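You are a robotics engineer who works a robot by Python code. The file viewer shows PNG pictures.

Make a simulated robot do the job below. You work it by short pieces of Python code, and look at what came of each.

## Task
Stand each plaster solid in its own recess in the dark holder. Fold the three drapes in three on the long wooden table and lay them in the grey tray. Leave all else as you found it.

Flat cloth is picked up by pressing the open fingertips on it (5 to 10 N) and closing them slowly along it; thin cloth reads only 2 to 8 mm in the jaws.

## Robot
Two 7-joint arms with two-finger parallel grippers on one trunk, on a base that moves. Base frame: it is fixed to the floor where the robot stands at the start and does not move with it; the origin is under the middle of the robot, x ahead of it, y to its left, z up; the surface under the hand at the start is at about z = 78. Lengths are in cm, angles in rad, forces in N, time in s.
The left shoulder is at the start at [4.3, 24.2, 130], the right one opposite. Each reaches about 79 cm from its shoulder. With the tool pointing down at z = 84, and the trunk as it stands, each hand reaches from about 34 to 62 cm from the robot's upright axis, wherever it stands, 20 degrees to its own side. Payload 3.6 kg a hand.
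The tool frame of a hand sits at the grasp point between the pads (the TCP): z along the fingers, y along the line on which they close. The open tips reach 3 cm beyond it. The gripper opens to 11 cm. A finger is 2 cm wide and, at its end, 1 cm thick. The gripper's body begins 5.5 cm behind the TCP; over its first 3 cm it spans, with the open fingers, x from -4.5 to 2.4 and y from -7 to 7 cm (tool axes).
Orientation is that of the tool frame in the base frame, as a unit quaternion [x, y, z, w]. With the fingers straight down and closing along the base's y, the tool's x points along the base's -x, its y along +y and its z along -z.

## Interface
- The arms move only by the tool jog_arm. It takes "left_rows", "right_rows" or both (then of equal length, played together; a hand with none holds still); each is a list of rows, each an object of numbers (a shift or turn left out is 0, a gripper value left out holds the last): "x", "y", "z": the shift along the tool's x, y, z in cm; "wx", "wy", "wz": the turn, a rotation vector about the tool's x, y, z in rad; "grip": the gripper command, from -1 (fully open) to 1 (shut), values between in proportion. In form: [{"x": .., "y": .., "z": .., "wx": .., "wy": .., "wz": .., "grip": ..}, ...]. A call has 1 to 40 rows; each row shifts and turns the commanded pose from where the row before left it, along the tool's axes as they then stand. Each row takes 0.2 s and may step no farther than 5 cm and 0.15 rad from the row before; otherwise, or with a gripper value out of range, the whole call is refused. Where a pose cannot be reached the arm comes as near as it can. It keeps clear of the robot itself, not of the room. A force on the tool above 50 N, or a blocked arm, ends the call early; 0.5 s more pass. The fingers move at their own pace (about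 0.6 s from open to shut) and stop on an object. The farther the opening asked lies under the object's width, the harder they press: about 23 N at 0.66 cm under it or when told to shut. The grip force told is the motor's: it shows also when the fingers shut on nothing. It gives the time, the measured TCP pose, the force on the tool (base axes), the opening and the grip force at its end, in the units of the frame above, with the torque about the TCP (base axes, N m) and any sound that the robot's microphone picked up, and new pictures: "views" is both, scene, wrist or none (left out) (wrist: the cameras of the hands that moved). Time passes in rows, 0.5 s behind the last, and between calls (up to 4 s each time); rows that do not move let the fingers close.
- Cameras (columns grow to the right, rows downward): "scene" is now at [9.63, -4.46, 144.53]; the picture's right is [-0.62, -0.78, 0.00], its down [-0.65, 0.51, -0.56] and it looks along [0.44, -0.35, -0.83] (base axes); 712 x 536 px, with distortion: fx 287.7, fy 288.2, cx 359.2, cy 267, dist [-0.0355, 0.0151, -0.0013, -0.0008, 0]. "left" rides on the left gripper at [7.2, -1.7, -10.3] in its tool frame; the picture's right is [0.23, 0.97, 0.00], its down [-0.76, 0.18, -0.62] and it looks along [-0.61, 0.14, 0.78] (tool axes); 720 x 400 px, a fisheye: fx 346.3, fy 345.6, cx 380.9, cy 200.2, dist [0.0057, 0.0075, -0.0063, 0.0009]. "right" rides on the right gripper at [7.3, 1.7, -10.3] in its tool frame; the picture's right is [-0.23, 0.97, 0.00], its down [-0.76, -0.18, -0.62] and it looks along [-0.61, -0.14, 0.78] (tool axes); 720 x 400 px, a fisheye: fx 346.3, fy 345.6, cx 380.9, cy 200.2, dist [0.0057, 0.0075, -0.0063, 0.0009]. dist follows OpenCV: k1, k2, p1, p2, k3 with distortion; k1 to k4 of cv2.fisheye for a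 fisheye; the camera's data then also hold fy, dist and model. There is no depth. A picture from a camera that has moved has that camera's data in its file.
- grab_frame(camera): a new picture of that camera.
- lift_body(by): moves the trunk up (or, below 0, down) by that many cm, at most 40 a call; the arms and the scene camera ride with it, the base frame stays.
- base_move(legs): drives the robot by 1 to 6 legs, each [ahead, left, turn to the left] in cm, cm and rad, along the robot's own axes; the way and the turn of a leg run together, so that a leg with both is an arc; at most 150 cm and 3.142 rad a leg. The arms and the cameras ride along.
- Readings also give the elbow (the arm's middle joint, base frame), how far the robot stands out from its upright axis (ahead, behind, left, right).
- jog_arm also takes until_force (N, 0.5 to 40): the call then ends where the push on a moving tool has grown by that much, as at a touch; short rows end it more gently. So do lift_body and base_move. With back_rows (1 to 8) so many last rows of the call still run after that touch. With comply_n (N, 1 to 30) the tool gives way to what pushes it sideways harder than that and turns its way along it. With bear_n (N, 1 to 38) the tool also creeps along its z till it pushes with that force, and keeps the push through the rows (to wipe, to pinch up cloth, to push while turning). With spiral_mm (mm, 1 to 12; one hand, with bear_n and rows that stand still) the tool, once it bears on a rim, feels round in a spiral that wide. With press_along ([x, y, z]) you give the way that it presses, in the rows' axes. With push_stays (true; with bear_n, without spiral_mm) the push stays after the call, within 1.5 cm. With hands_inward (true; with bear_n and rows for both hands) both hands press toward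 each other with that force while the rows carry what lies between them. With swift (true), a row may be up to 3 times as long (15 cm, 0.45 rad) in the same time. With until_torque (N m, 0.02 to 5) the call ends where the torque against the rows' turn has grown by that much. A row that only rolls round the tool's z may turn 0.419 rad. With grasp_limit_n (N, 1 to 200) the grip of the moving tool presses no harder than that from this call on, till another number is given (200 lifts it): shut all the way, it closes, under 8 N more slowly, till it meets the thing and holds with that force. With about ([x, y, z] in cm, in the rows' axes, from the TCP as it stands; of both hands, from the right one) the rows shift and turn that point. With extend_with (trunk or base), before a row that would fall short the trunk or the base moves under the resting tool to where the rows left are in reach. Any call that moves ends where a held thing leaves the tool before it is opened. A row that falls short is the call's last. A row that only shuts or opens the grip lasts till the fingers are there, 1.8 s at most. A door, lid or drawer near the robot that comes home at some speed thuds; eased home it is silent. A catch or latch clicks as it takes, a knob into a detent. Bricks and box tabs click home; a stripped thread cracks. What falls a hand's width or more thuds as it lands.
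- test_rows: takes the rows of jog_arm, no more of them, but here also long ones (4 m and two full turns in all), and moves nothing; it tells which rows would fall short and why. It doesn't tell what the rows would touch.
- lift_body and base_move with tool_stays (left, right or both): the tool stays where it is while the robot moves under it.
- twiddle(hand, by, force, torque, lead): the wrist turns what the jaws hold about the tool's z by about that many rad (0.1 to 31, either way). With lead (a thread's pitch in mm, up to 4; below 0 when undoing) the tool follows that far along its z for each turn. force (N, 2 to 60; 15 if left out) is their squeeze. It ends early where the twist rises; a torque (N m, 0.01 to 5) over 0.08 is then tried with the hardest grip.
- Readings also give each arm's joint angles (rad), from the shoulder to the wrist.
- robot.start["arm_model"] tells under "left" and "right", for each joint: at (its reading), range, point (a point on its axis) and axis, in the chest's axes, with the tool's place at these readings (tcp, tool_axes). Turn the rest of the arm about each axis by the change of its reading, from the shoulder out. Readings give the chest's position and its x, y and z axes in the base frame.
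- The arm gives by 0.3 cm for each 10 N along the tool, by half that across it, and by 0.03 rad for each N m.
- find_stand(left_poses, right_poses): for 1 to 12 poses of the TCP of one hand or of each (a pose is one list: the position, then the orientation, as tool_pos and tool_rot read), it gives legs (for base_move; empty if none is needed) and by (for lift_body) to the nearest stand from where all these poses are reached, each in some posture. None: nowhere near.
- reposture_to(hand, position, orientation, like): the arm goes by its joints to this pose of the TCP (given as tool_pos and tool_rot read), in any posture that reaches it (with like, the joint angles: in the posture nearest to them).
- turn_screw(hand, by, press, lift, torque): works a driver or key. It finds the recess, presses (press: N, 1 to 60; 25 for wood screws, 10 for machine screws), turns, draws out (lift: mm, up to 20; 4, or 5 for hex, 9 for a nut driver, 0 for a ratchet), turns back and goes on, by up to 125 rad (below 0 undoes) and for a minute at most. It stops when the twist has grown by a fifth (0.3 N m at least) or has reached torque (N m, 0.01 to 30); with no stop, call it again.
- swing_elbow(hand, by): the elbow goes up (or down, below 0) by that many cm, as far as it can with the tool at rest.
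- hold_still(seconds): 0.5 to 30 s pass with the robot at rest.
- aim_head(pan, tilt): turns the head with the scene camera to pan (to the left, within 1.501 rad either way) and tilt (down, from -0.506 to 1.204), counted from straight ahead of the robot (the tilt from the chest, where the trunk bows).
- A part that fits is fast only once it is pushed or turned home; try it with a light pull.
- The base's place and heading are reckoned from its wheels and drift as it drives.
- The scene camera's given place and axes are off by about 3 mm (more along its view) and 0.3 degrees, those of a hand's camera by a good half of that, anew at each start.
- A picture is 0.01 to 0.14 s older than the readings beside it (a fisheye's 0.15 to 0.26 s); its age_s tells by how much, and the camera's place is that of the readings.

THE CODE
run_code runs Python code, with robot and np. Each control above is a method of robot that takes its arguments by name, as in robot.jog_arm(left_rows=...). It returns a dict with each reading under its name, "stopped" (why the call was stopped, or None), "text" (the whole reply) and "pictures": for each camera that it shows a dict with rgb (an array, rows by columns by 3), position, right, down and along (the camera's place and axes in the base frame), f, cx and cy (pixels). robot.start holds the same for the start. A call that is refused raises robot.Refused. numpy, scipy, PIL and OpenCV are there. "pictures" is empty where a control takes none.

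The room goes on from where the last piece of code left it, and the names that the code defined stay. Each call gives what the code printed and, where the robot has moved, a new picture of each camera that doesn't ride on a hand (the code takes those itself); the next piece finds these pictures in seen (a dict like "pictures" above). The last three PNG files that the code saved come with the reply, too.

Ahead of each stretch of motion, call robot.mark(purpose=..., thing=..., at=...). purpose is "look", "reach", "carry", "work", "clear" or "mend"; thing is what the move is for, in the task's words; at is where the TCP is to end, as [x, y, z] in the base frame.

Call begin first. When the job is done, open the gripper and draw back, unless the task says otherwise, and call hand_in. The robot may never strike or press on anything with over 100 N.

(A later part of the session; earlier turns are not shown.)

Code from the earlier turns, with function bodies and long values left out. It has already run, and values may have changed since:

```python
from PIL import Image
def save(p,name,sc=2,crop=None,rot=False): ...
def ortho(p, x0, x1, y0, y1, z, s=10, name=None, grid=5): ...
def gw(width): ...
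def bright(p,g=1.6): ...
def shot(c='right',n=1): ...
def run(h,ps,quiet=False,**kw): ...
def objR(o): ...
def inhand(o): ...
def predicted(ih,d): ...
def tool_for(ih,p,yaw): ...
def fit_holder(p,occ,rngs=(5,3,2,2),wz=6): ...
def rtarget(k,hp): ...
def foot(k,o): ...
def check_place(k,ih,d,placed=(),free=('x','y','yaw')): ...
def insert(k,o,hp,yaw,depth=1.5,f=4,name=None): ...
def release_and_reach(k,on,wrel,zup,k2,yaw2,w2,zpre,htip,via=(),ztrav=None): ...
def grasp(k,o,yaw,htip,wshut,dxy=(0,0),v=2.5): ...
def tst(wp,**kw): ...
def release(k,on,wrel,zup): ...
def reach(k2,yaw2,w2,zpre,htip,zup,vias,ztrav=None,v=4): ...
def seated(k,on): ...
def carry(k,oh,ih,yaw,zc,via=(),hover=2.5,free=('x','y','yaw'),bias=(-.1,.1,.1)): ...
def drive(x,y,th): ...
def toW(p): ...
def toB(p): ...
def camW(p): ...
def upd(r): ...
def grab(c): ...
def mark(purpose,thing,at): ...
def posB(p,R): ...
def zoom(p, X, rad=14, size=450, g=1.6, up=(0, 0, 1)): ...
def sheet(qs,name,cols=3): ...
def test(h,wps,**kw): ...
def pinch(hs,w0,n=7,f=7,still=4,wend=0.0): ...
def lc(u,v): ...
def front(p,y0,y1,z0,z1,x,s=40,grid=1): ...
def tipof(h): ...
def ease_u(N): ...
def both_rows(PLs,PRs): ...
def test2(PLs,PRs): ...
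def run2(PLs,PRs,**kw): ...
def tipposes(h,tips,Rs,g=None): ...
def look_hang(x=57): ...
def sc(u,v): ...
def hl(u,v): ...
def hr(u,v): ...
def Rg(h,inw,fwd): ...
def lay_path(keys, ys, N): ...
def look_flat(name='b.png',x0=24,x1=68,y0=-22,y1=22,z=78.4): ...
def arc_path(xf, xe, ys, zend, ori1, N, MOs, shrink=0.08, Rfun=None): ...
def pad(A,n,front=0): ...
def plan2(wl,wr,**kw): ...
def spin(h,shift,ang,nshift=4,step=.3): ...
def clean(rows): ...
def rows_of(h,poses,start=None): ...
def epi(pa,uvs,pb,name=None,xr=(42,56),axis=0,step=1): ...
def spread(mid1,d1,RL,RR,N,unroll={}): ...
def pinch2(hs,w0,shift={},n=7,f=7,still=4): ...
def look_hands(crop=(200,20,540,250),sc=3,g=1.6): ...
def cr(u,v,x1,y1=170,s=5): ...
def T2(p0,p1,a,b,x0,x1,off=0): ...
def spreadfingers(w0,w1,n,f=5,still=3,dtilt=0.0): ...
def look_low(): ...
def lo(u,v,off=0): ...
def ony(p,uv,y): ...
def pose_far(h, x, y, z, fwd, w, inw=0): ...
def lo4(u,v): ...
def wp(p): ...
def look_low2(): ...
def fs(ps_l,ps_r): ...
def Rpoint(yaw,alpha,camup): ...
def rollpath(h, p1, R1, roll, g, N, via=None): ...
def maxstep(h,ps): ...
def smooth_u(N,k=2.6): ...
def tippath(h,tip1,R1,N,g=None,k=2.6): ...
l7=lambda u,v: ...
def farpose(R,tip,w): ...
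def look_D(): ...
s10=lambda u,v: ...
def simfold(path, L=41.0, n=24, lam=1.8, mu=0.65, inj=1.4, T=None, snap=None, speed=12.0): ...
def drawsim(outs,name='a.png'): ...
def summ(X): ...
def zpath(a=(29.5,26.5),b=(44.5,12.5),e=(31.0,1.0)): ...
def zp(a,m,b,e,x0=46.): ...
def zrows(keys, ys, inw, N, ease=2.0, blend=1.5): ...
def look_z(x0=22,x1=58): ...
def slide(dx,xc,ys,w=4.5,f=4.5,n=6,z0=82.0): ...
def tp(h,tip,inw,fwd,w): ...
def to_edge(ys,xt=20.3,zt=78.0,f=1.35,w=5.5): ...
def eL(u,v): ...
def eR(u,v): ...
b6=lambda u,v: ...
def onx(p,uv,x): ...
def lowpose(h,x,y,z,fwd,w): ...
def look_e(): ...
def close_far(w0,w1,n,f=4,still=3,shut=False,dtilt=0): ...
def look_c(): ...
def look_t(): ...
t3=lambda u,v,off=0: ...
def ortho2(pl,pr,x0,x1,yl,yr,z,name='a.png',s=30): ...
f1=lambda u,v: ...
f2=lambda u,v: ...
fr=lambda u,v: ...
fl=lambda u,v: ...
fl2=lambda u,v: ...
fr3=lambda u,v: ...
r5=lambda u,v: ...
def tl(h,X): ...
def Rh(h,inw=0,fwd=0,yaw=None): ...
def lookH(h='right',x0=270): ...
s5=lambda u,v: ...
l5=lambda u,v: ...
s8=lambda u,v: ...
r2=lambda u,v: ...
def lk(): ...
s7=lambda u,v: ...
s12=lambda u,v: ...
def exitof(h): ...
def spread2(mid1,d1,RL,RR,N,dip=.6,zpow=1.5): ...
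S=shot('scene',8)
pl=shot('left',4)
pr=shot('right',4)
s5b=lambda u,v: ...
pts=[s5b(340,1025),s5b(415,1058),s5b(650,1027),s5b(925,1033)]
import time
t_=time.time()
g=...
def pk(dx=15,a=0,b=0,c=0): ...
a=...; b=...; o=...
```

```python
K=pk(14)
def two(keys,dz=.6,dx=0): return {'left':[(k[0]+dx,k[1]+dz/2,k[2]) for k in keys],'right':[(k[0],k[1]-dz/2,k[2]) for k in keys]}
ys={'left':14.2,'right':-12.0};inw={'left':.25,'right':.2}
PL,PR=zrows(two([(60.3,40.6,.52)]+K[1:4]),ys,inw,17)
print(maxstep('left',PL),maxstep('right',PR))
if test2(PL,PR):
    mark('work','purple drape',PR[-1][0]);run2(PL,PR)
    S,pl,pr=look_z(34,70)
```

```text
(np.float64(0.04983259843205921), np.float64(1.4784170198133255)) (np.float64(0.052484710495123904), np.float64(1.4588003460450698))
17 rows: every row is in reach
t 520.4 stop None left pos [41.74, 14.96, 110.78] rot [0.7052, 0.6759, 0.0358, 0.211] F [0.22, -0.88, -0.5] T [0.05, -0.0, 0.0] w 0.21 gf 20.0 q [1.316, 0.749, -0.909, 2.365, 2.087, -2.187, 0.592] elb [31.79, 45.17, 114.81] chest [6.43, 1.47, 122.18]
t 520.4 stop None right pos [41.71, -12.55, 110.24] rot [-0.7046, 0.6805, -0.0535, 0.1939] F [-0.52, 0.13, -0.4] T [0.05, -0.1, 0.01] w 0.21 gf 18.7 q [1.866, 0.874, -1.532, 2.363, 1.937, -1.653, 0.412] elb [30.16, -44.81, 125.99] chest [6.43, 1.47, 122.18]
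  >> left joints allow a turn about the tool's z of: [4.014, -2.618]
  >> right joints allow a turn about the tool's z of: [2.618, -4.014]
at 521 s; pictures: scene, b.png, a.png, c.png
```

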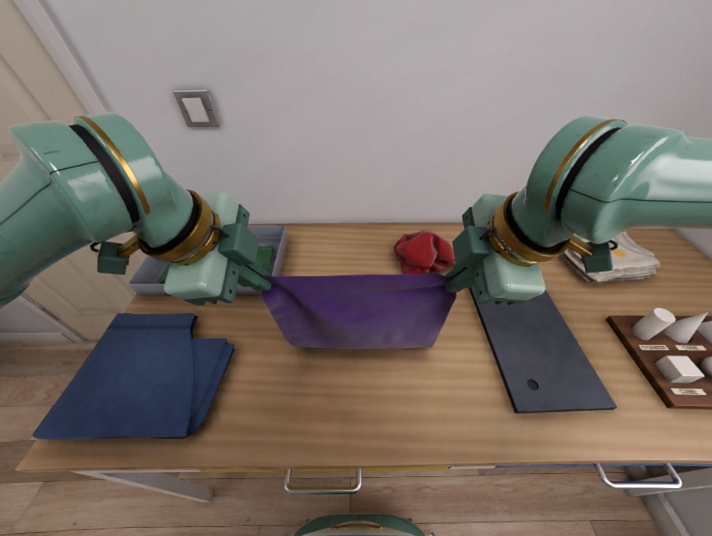

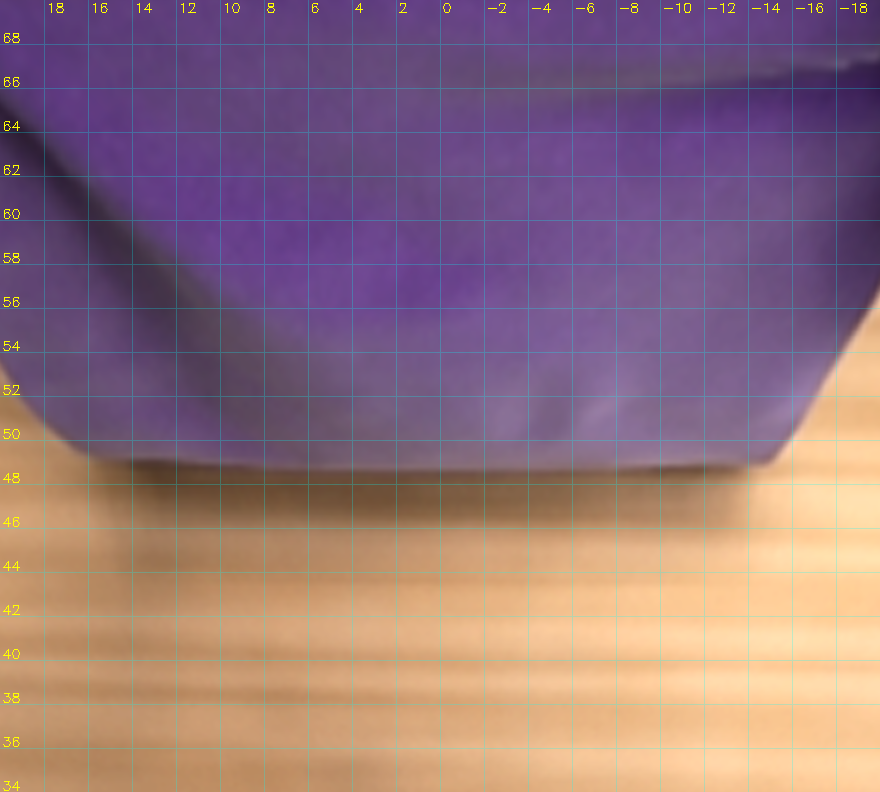

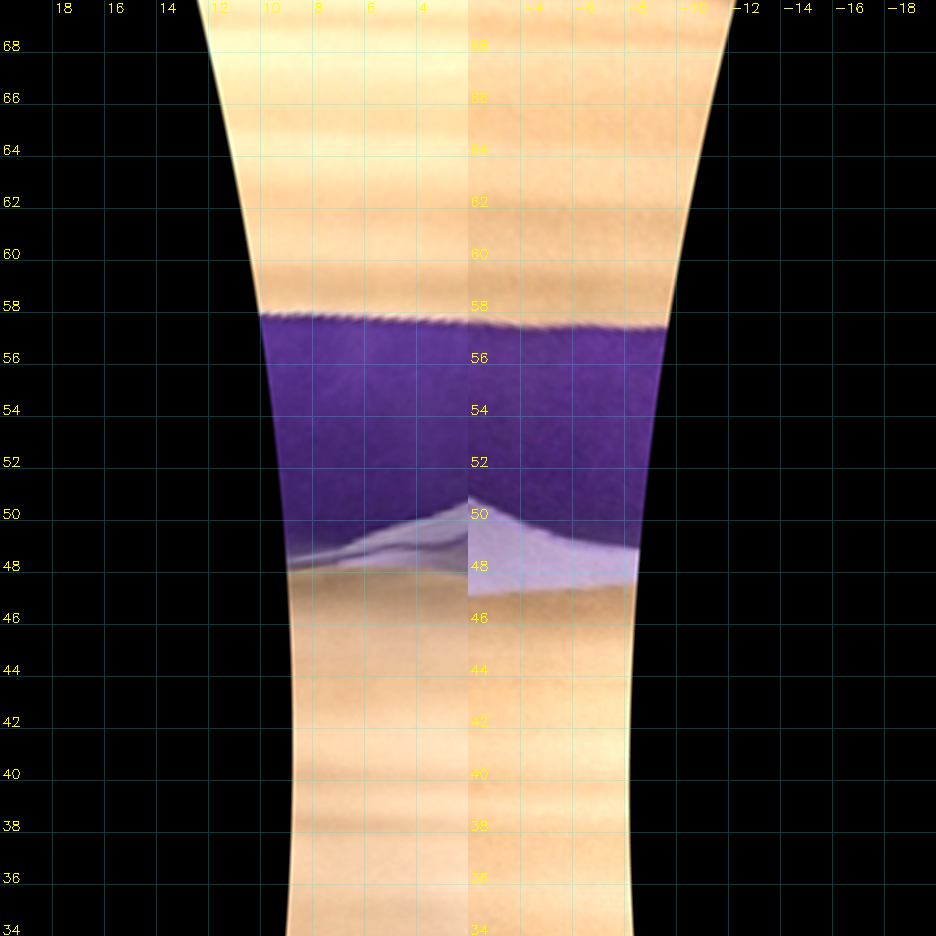

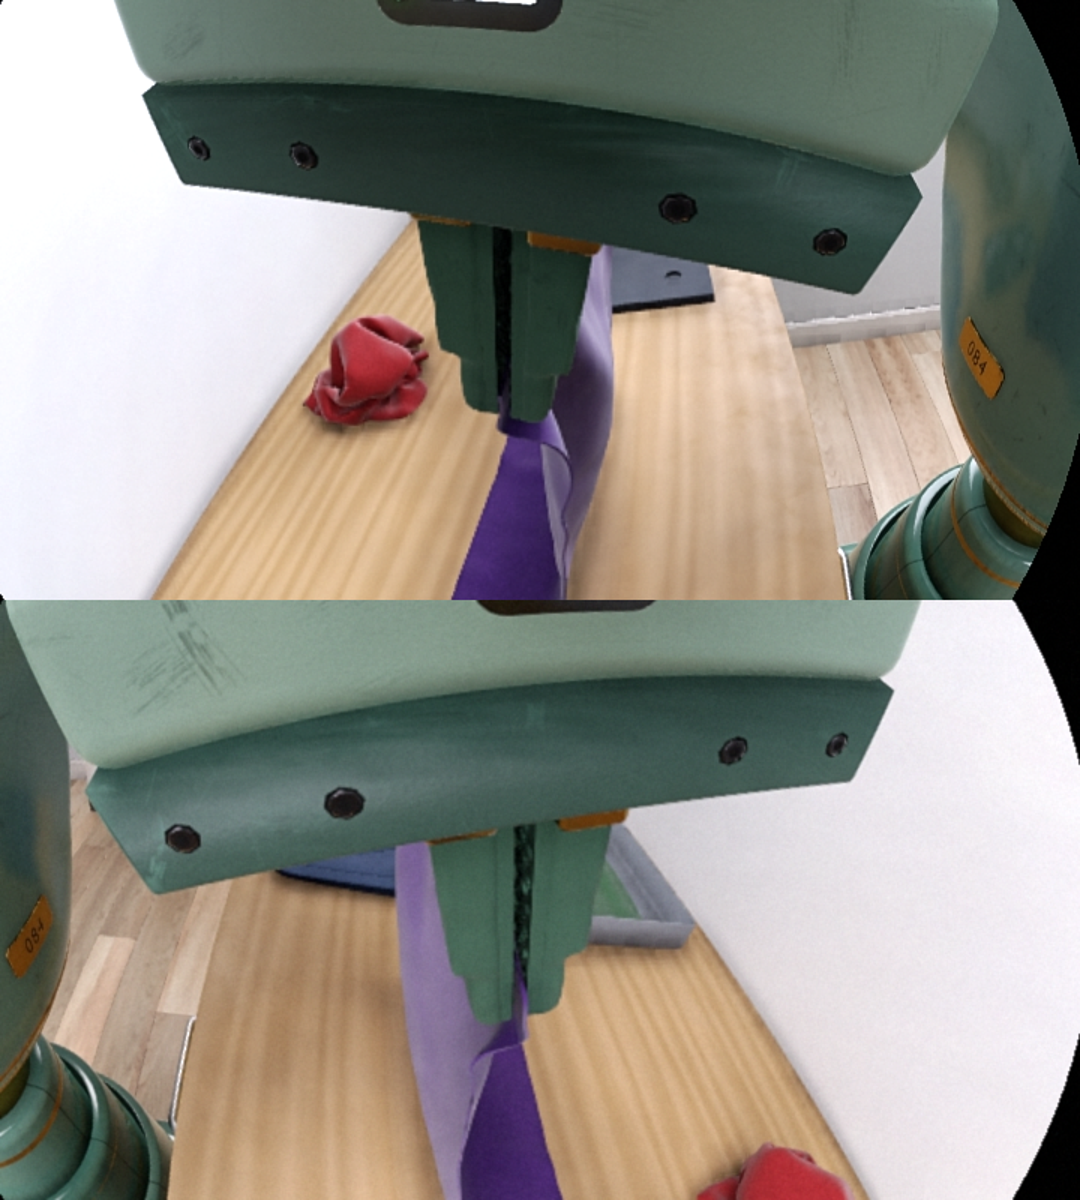

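```python
PL,PR=zrows(two([(51.8,21.6,.25),(59.7,12.6,.2)]),{'left':14.3,'right':-12.1},inw,13)
if test2(PL,PR):
    mark('work','purple drape',PR[-1][0]);run2(PL,PR)
    S,pl,pr=look_z(34,70)
```

```text
13 rows: every row is in reach
t 524.1 stop None left pos [59.18, 15.02, 94.04] rot [0.7083, 0.6878, -0.0188, 0.1577] F [-0.29, -0.85, -0.4] T [0.08, -0.06, 0.03] w 0.21 gf 20.5 q [0.991, 0.391, -0.764, 1.464, 1.541, -1.932, -0.279] elb [32.45, 35.57, 104.7] chest [6.42, 1.45, 122.31]
t 524.1 stop None right pos [59.18, -12.71, 93.5] rot [-0.7075, 0.6925, -0.0008, 0.1413] F [-0.69, -0.09, -0.2] T [0.05, -0.12, 0.0] w 0.21 gf 19.1 q [1.447, 0.569, -1.532, 1.461, 1.742, -1.391, -0.29] elb [35.4, -37.05, 115.59] chest [6.42, 1.45, 122.31]
  >> left joints allow a turn about the tool's z of: [2.618, -3.316]
  >> right joints allow a turn about the tool's z of: [3.316, -2.618]
at 524 s; pictures: scene, b.png, a.png, c.png
```

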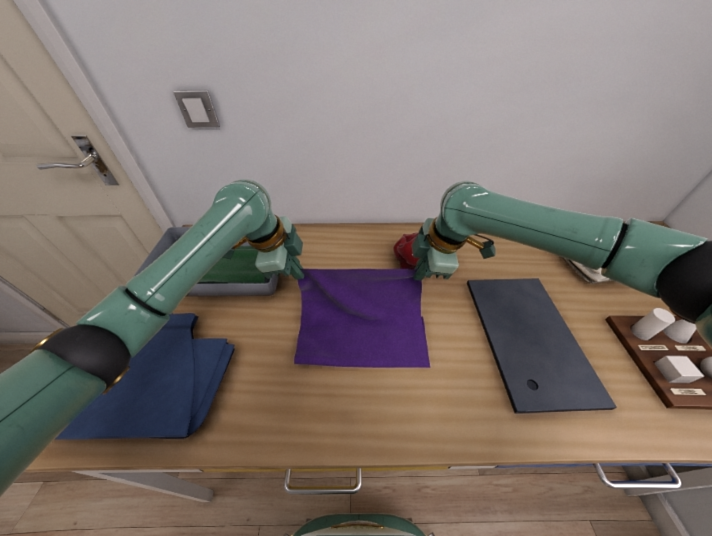

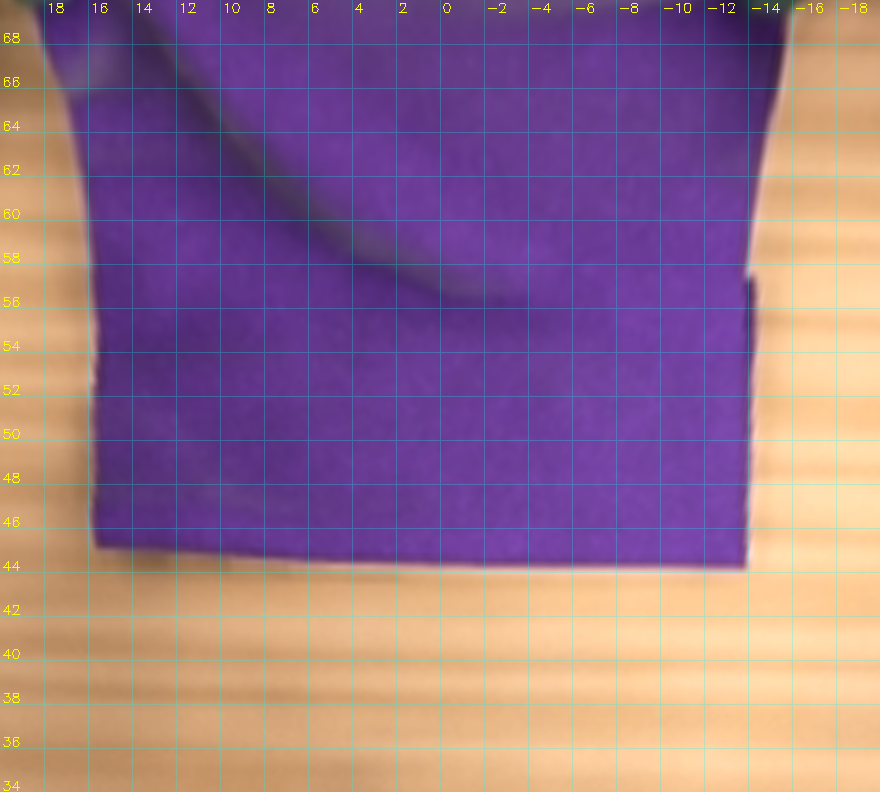

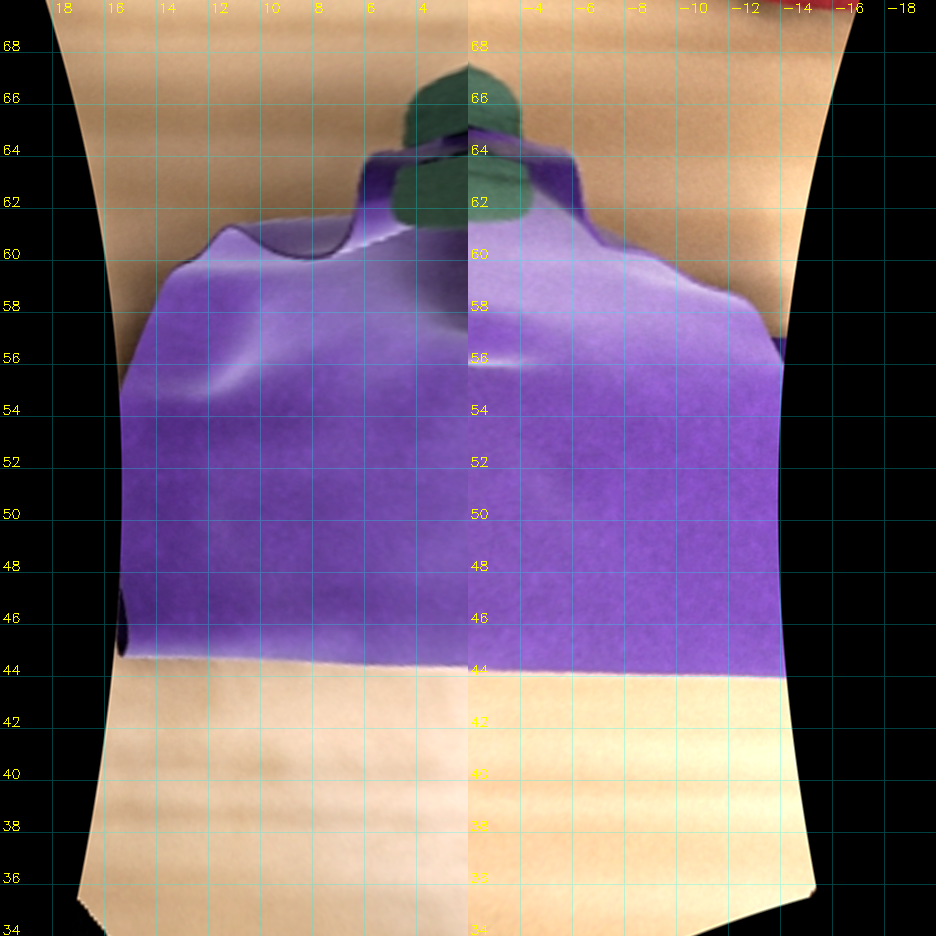

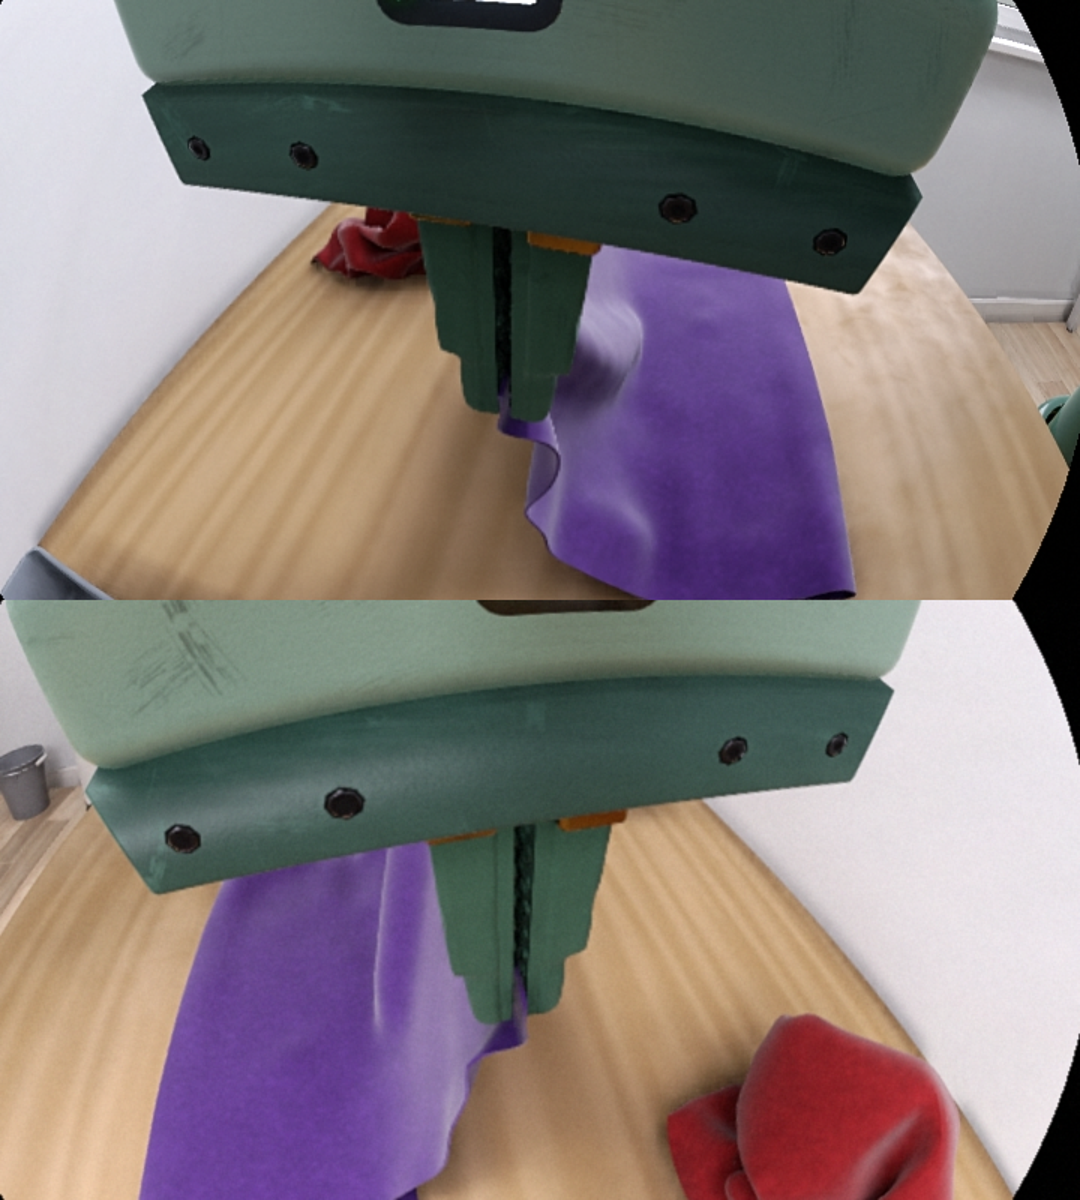

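```python
PL,PR=zrows(two([(51.3,5.6,.35),(48.2,2.6,.5),(47.3,1.7,.55)],dz=0,dx=.3),{'left':14.3,'right':-12.3},{'left':.2,'right':.15},12)
if test2(PL,PR):
    mark('work','purple drape',PR[-1][0]);run2(PL,PR)
    S,pl,pr=look_z(34,70)
```

```text
12 rows: every row is in reach
t 527.3 stop None left pos [46.08, 14.84, 82.57] rot [0.6956, 0.6595, 0.1239, 0.2565] F [-0.06, -0.31, -0.4] T [0.03, 0.01, 0.02] w 0.21 gf 20.5 q [0.431, 0.595, -0.876, 2.005, 0.714, -1.466, -0.201] elb [18.5, 41.33, 96.89] chest [6.42, 1.45, 122.28]
t 527.3 stop None right pos [45.69, -12.76, 82.63] rot [-0.6945, 0.6642, -0.1387, 0.2395] F [-0.95, -0.43, -0.4] T [0.07, -0.11, 0.02] w 0.21 gf 18.5 q [1.075, 0.757, -1.676, 2.023, 0.73, -1.302, 0.323] elb [28.29, -42.04, 107.61] chest [6.42, 1.45, 122.28]
  >> left joints allow a turn about the tool's z of: [4.014, -2.269]
  >> right joints allow a turn about the tool's z of: [3.84, -4.014]
at 527 s; pictures: scene, b.png, a.png, c.png
```

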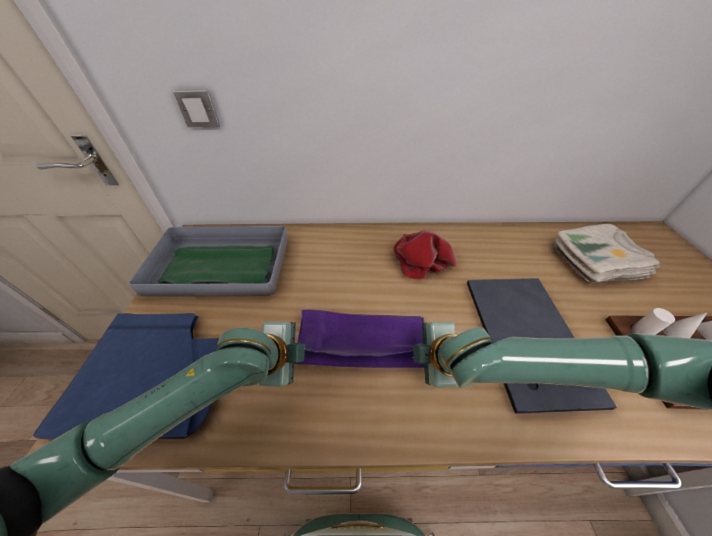

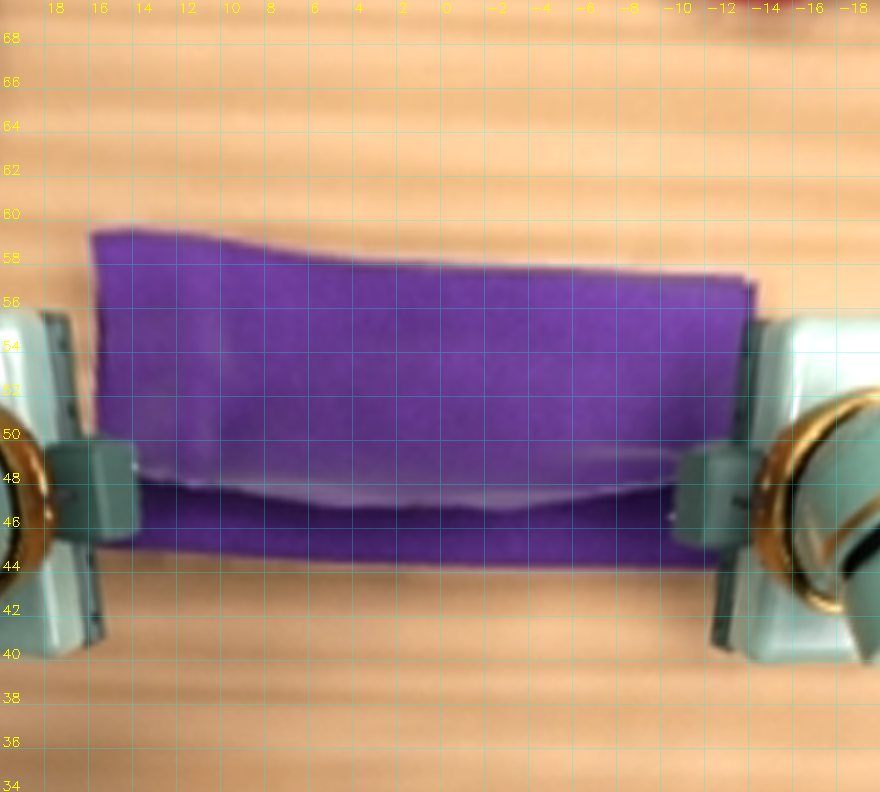

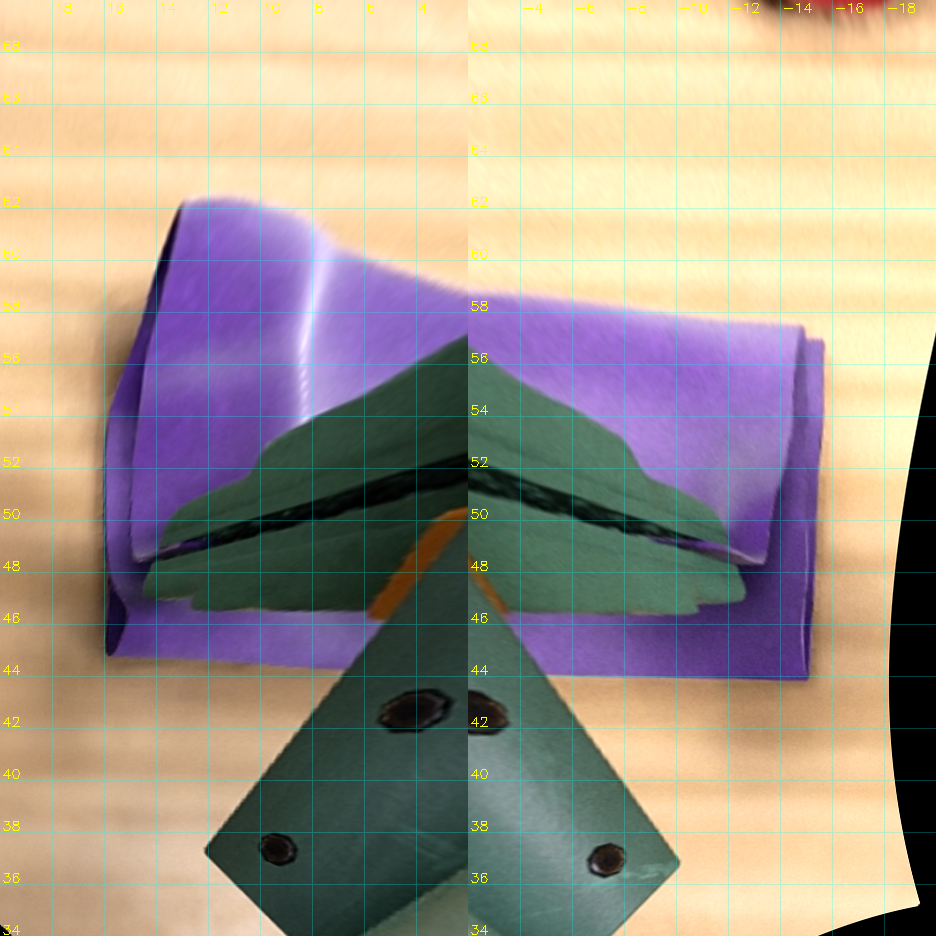

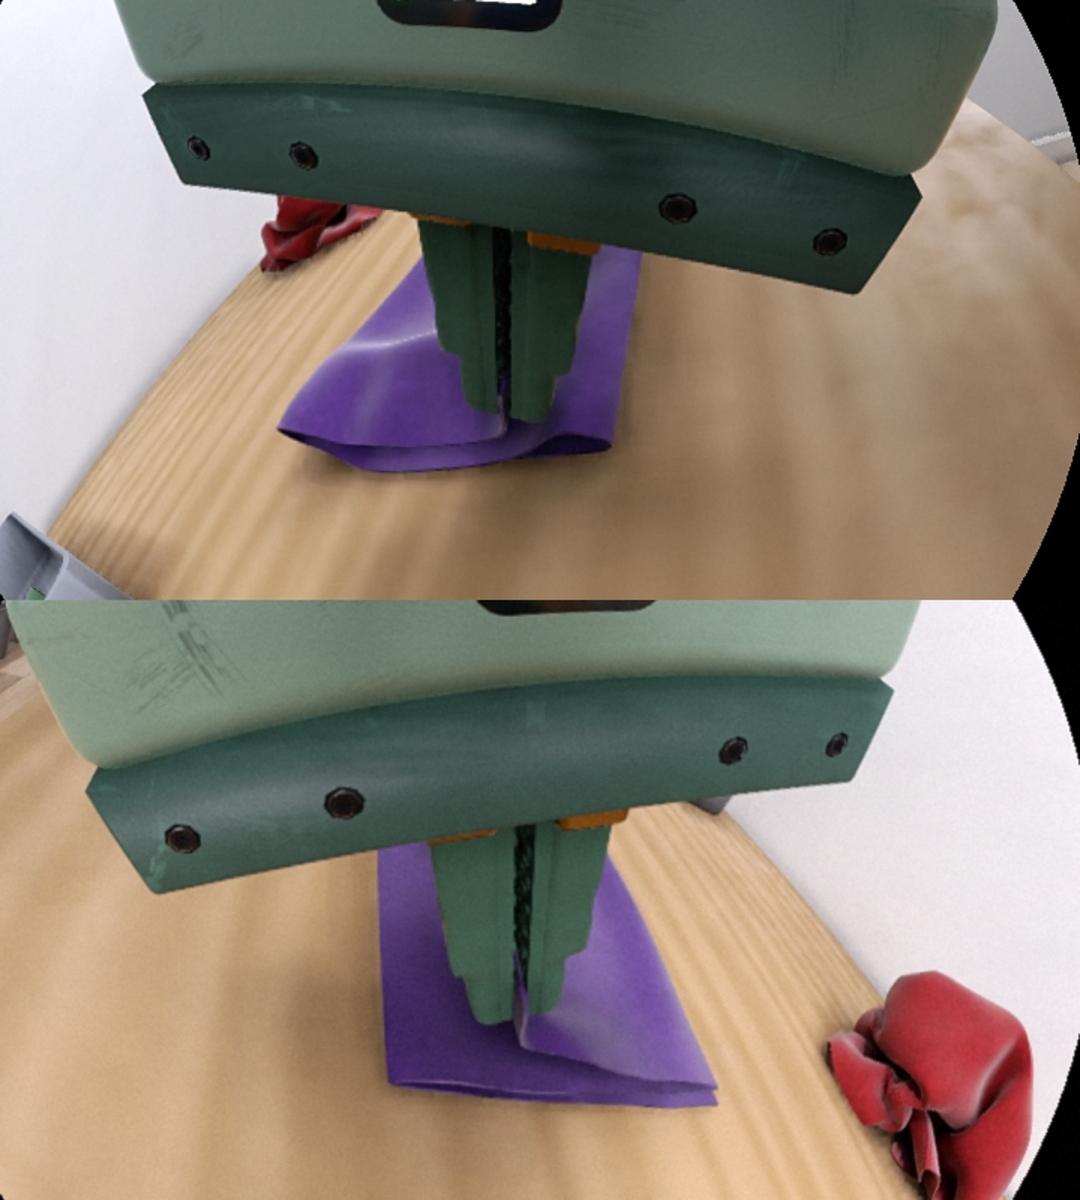

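```python
P={}
for h,y1,x1 in(('left',12.7,48.1),('right',-11.4,47.3)):
    t=tipof(h);i0=.2 if h=='left' else .15;q=[]
    for dx,dz,f,w,k in((0,0,.52,.9,0),(0,.05,.43,1.9,0),(0,.1,.31,3.0,0),(0,.6,.19,4.0,.05),(0,1.7,.09,4.8,.4),(0,2.5,.04,5,.85),(0,2.7,.03,5,1)):
        q.append(pose_far(h,t[0]+.1+(x1-t[0]-.1)*k,t[1]+(y1-t[1])*k,t[2]+dz+w*np.sin(f)*.8,f,w,i0*(1-k)))
    P[h]=q;print(maxstep(h,q))
if test2(P['left'],P['right']):
    mark('clear','purple drape',P['right'][-1][0]);run2(P['left'],P['right'])
    S,pl,pr=look_z(38,66)
```

```text
(np.float64(0.12204882487183916), np.float64(1.3136446978582705))
(np.float64(0.12023386579384028), np.float64(1.173012194275442))
7 rows: every row is in reach
t 529.3 stop None left pos [45.53, 12.72, 85.79] rot [0.7076, 0.7064, 0.0118, 0.0123] F [0.06, -0.5, -0.6] T [0.08, 0.02, 0.0] w 5.1 gf 0.1 q [0.812, 0.422, -1.004, 1.782, 1.576, -2.225, 0.25] elb [28.45, 36.16, 100.31] chest [6.44, 1.45, 122.19]
t 529.3 stop None right pos [44.68, -11.42, 85.74] rot [-0.7064, 0.7076, -0.0112, 0.0128] F [0.14, -0.28, 0.1] T [0.03, 0.01, 0.0] w 5.12 gf 0.1 q [1.368, 0.585, -1.735, 1.834, 1.641, -1.564, 0.215] elb [34.36, -37.51, 112.91] chest [6.44, 1.45, 122.19]
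  >> left joints allow a turn about the tool's z of: [3.142, -2.618]
  >> right joints allow a turn about the tool's z of: [2.793, -3.142]
at 529 s; pictures: scene, b.png, a.png, c.png
```

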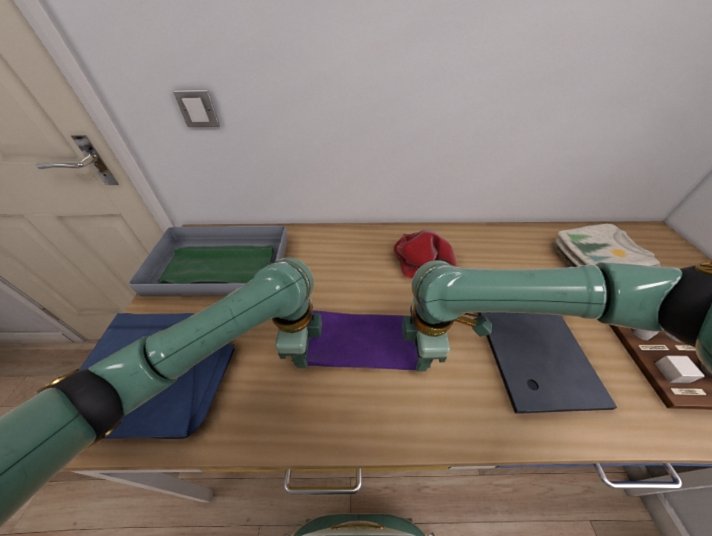

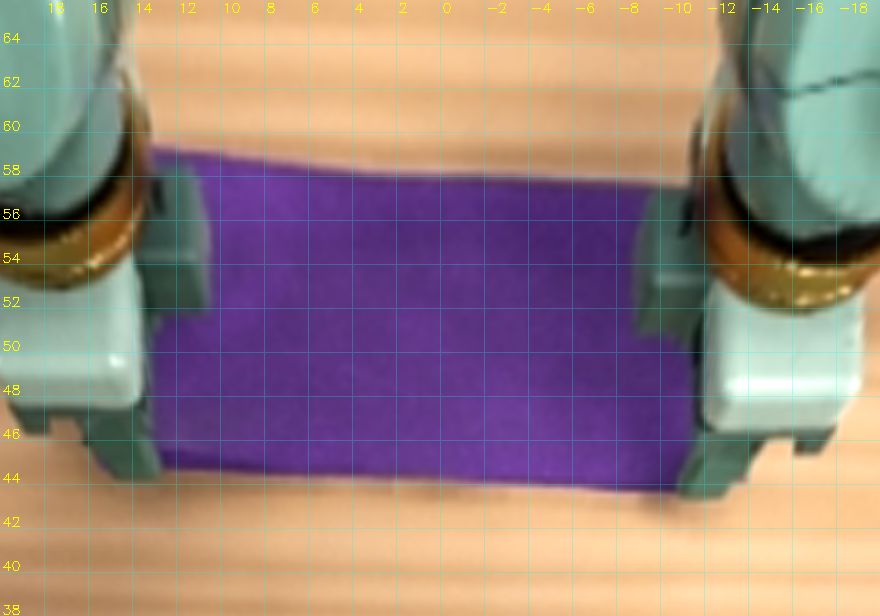

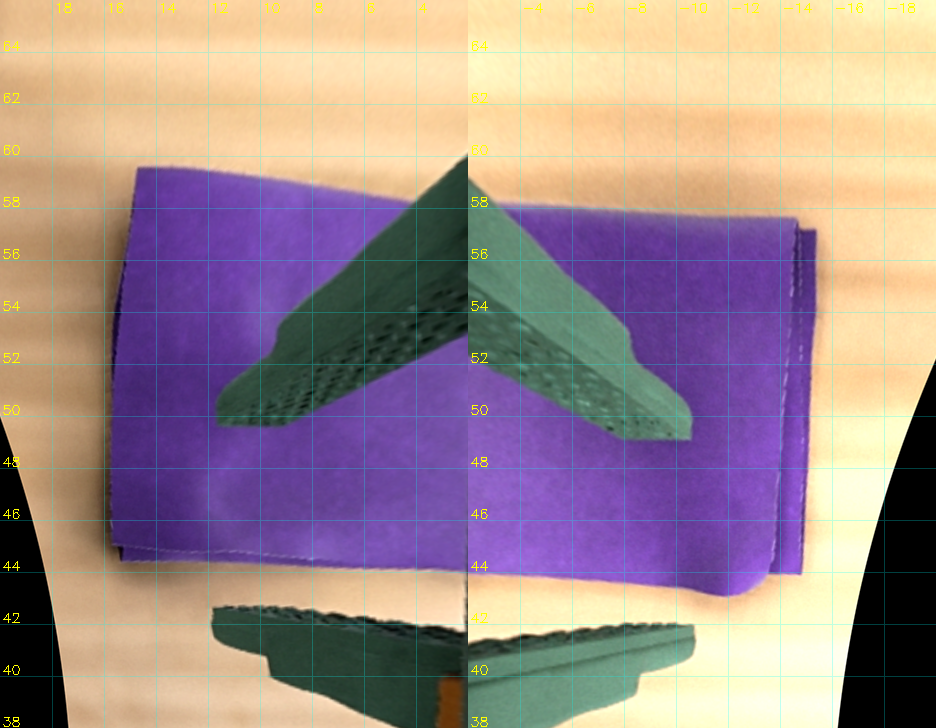

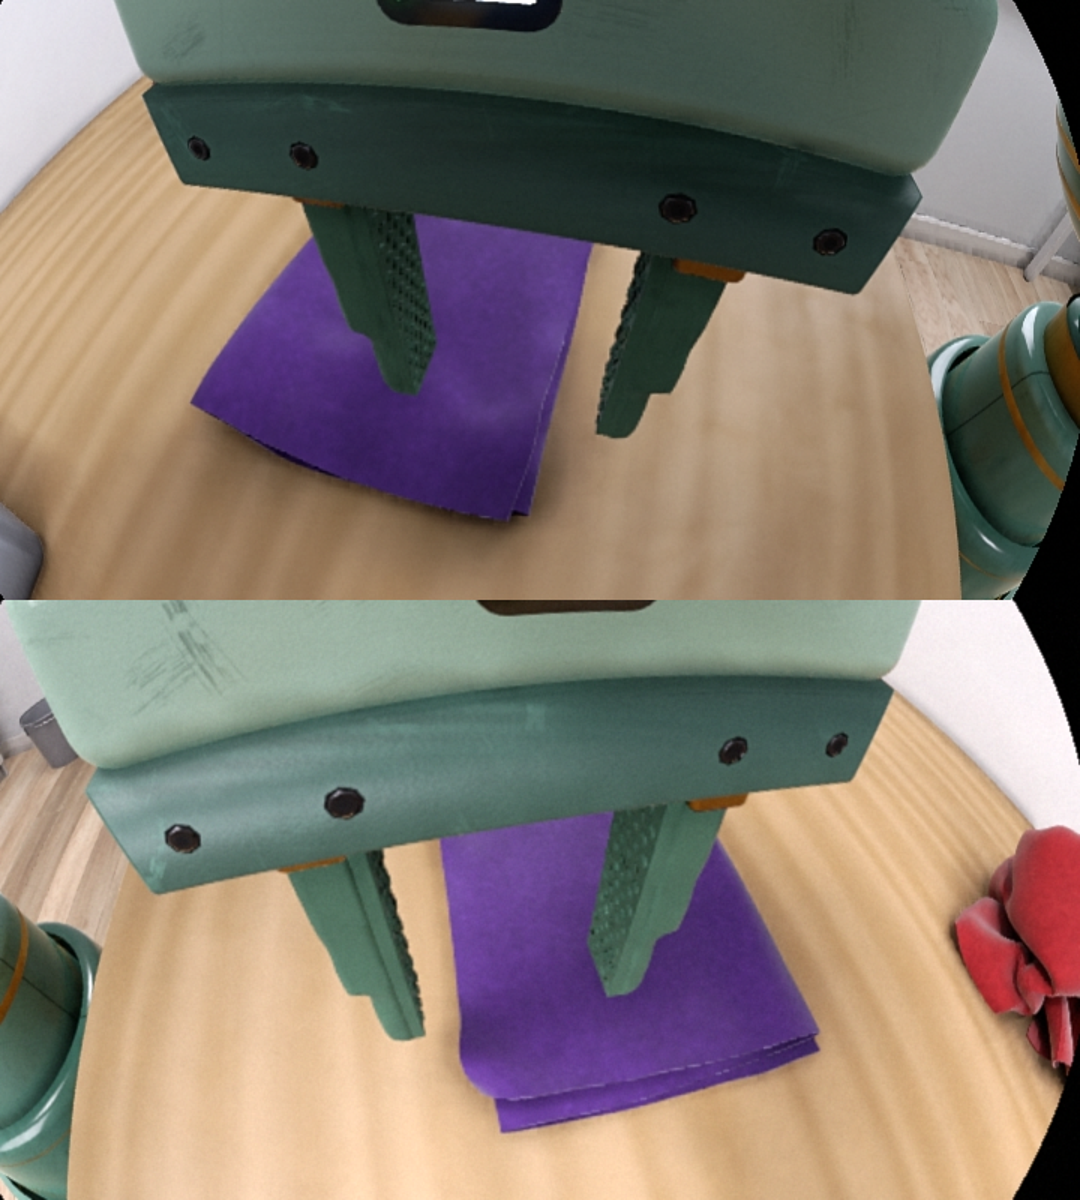

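```python
PL,PR=plan2([(pose_far('left',47.85,12.7,79.1,.03,5)[0],Rh('left',0,.03),gw(5))],[(pose_far('right',47.2,-11.4,79.0,.03,5)[0],Rh('right',0,.03),gw(5))],v=1.6)
mark('reach','purple drape',PR[-1][0]);run2(PL,PR)
mark('work','purple drape',PR[-1][0]+[2,0,-.2]);close_far(5,1.0,8,f=4,still=3,shut=True)
S,pl,pr=look_c()
```

```text
t 530.5 stop None left pos [45.19, 12.66, 81.99] rot [0.7076, 0.7064, 0.0118, 0.0123] F [-0.12, -0.62, -0.6] T [0.09, -0.01, 0.0] w 5.1 gf 0.1 q [0.742, 0.403, -1.005, 1.714, 1.426, -2.105, 0.131] elb [27.0, 35.66, 98.8] chest [6.44, 1.45, 122.2]
t 530.5 stop None right pos [44.62, -11.42, 81.93] rot [-0.7065, 0.7076, -0.0103, 0.0107] F [0.01, -0.1, 0.1] T [0.01, 0.0, 0.0] w 5.12 gf 0.1 q [1.288, 0.555, -1.745, 1.751, 1.555, -1.499, 0.166] elb [33.93, -36.76, 110.61] chest [6.44, 1.45, 122.2]
  >> left joints allow a turn about the tool's z of: [3.142, -3.316]
  >> right joints allow a turn about the tool's z of: [2.793, -3.142]
t 537.9 stop None left pos [47.19, 12.62, 81.45] rot [0.7076, 0.7065, 0.0096, 0.0084] F [-1.31, 0.03, 3.9] T [0.08, 0.02, -0.01] w 1.12 gf 22.5 q [0.771, 0.368, -0.995, 1.609, 1.408, -2.065, 0.052] elb [27.87, 34.58, 99.19] chest [6.36, 1.48, 122.21]
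t 537.9 stop None right pos [46.64, -11.38, 81.43] rot [-0.7064, 0.7076, -0.0113, 0.0108] F [-0.35, 0.36, 3.3] T [-0.01, -0.01, 0.0] w 0.26 gf 3.2 q [1.283, 0.525, -1.726, 1.656, 1.571, -1.482, 0.091] elb [34.25, -35.89, 110.39] chest [6.36, 1.48, 122.21]
  >> left joints allow a turn about the tool's z of: [2.967, -3.316]
  >> right joints allow a turn about the tool's z of: [2.793, -2.967]
at 538 s; pictures: scene, c.png, b.png
```

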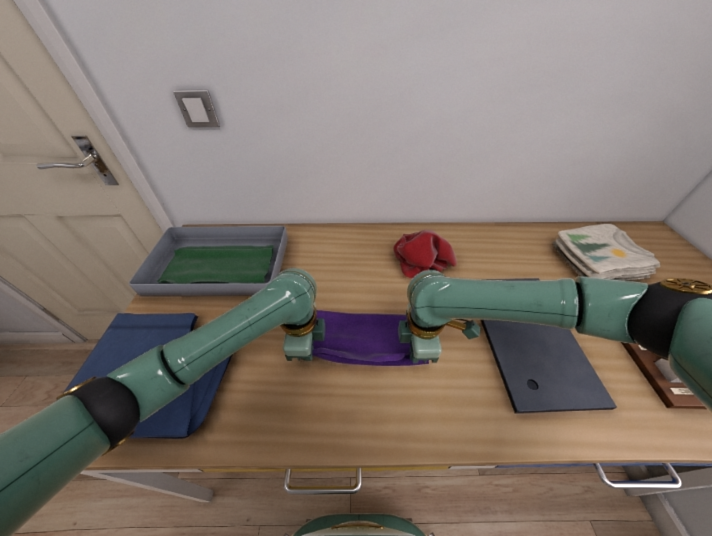

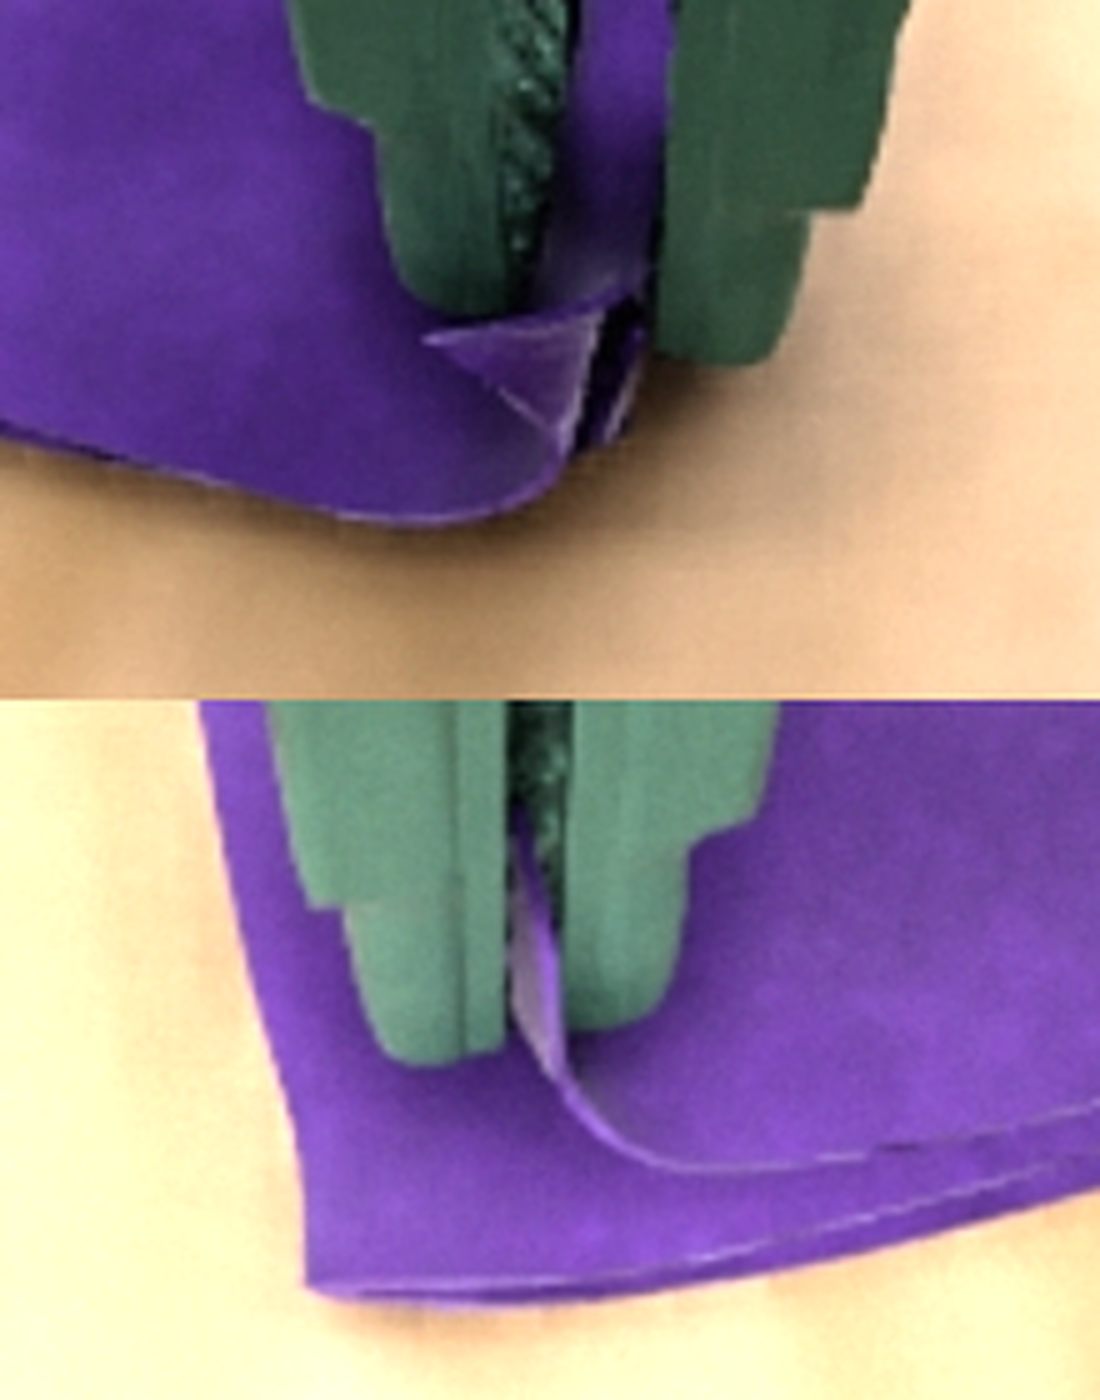

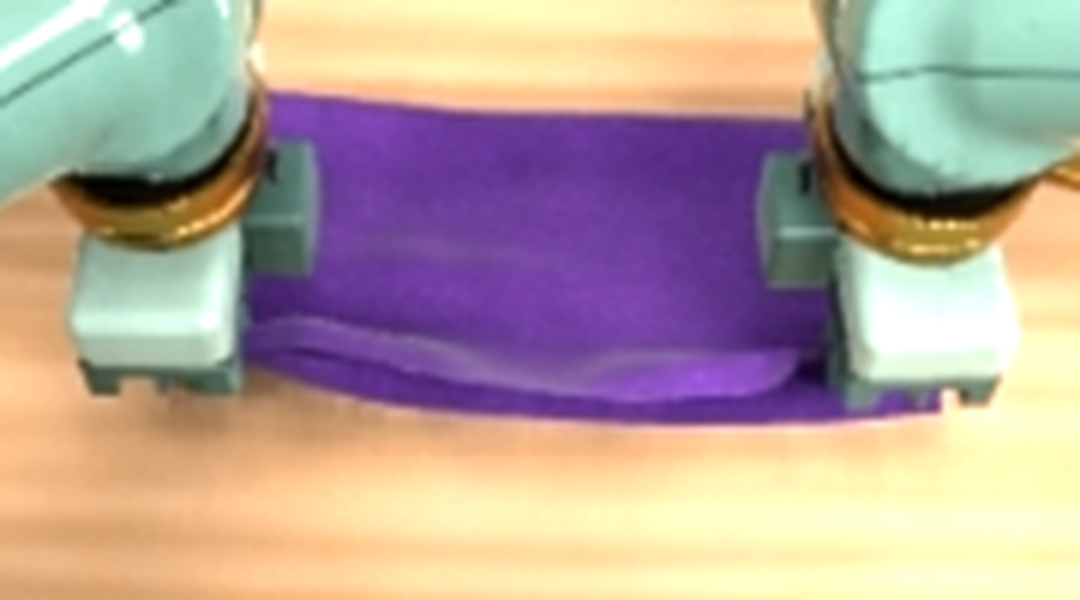

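```python
q=[pose_far('right',46.9+.1*i,-11.45,78.5+dz+w*np.sin(f)*0,f,w) for i,(dz,f,w) in enumerate(((.15,.02,1.2),(.35,.02,2.8),(.5,.03,4.2),(.45,.05,5),(.4,.06,5)))]
print([x[0].round(2) for x in q])
mark('mend','purple drape',q[-1][0]);run('right',q)
S,pl,pr=look_c();ortho(bright(pr,2),40,52,-18,-6,78.5,s=70,name='a.png',grid=1)
```

```text
[array([ 46.24, -11.45,  81.64]), array([ 45.54, -11.45,  81.82]), array([ 44.91, -11.45,  81.94]), array([ 44.55, -11.45,  81.82]), array([ 44.62, -11.45,  81.74])]
t 539.2 stop None right pos [44.58, -11.54, 81.6] rot [-0.7057, 0.7079, -0.0198, 0.0193] F [-0.07, -0.21, 0.0] T [0.03, -0.01, 0.0] w 4.97 gf 0.1 q [1.276, 0.564, -1.745, 1.765, 1.51, -1.489, 0.178] elb [33.68, -36.99, 110.31] chest [6.39, 1.46, 122.21]
  >> right joints allow a turn about the tool's z of: [2.793, -3.142]
at 539 s; pictures: scene, c.png, b.png, a.png
```

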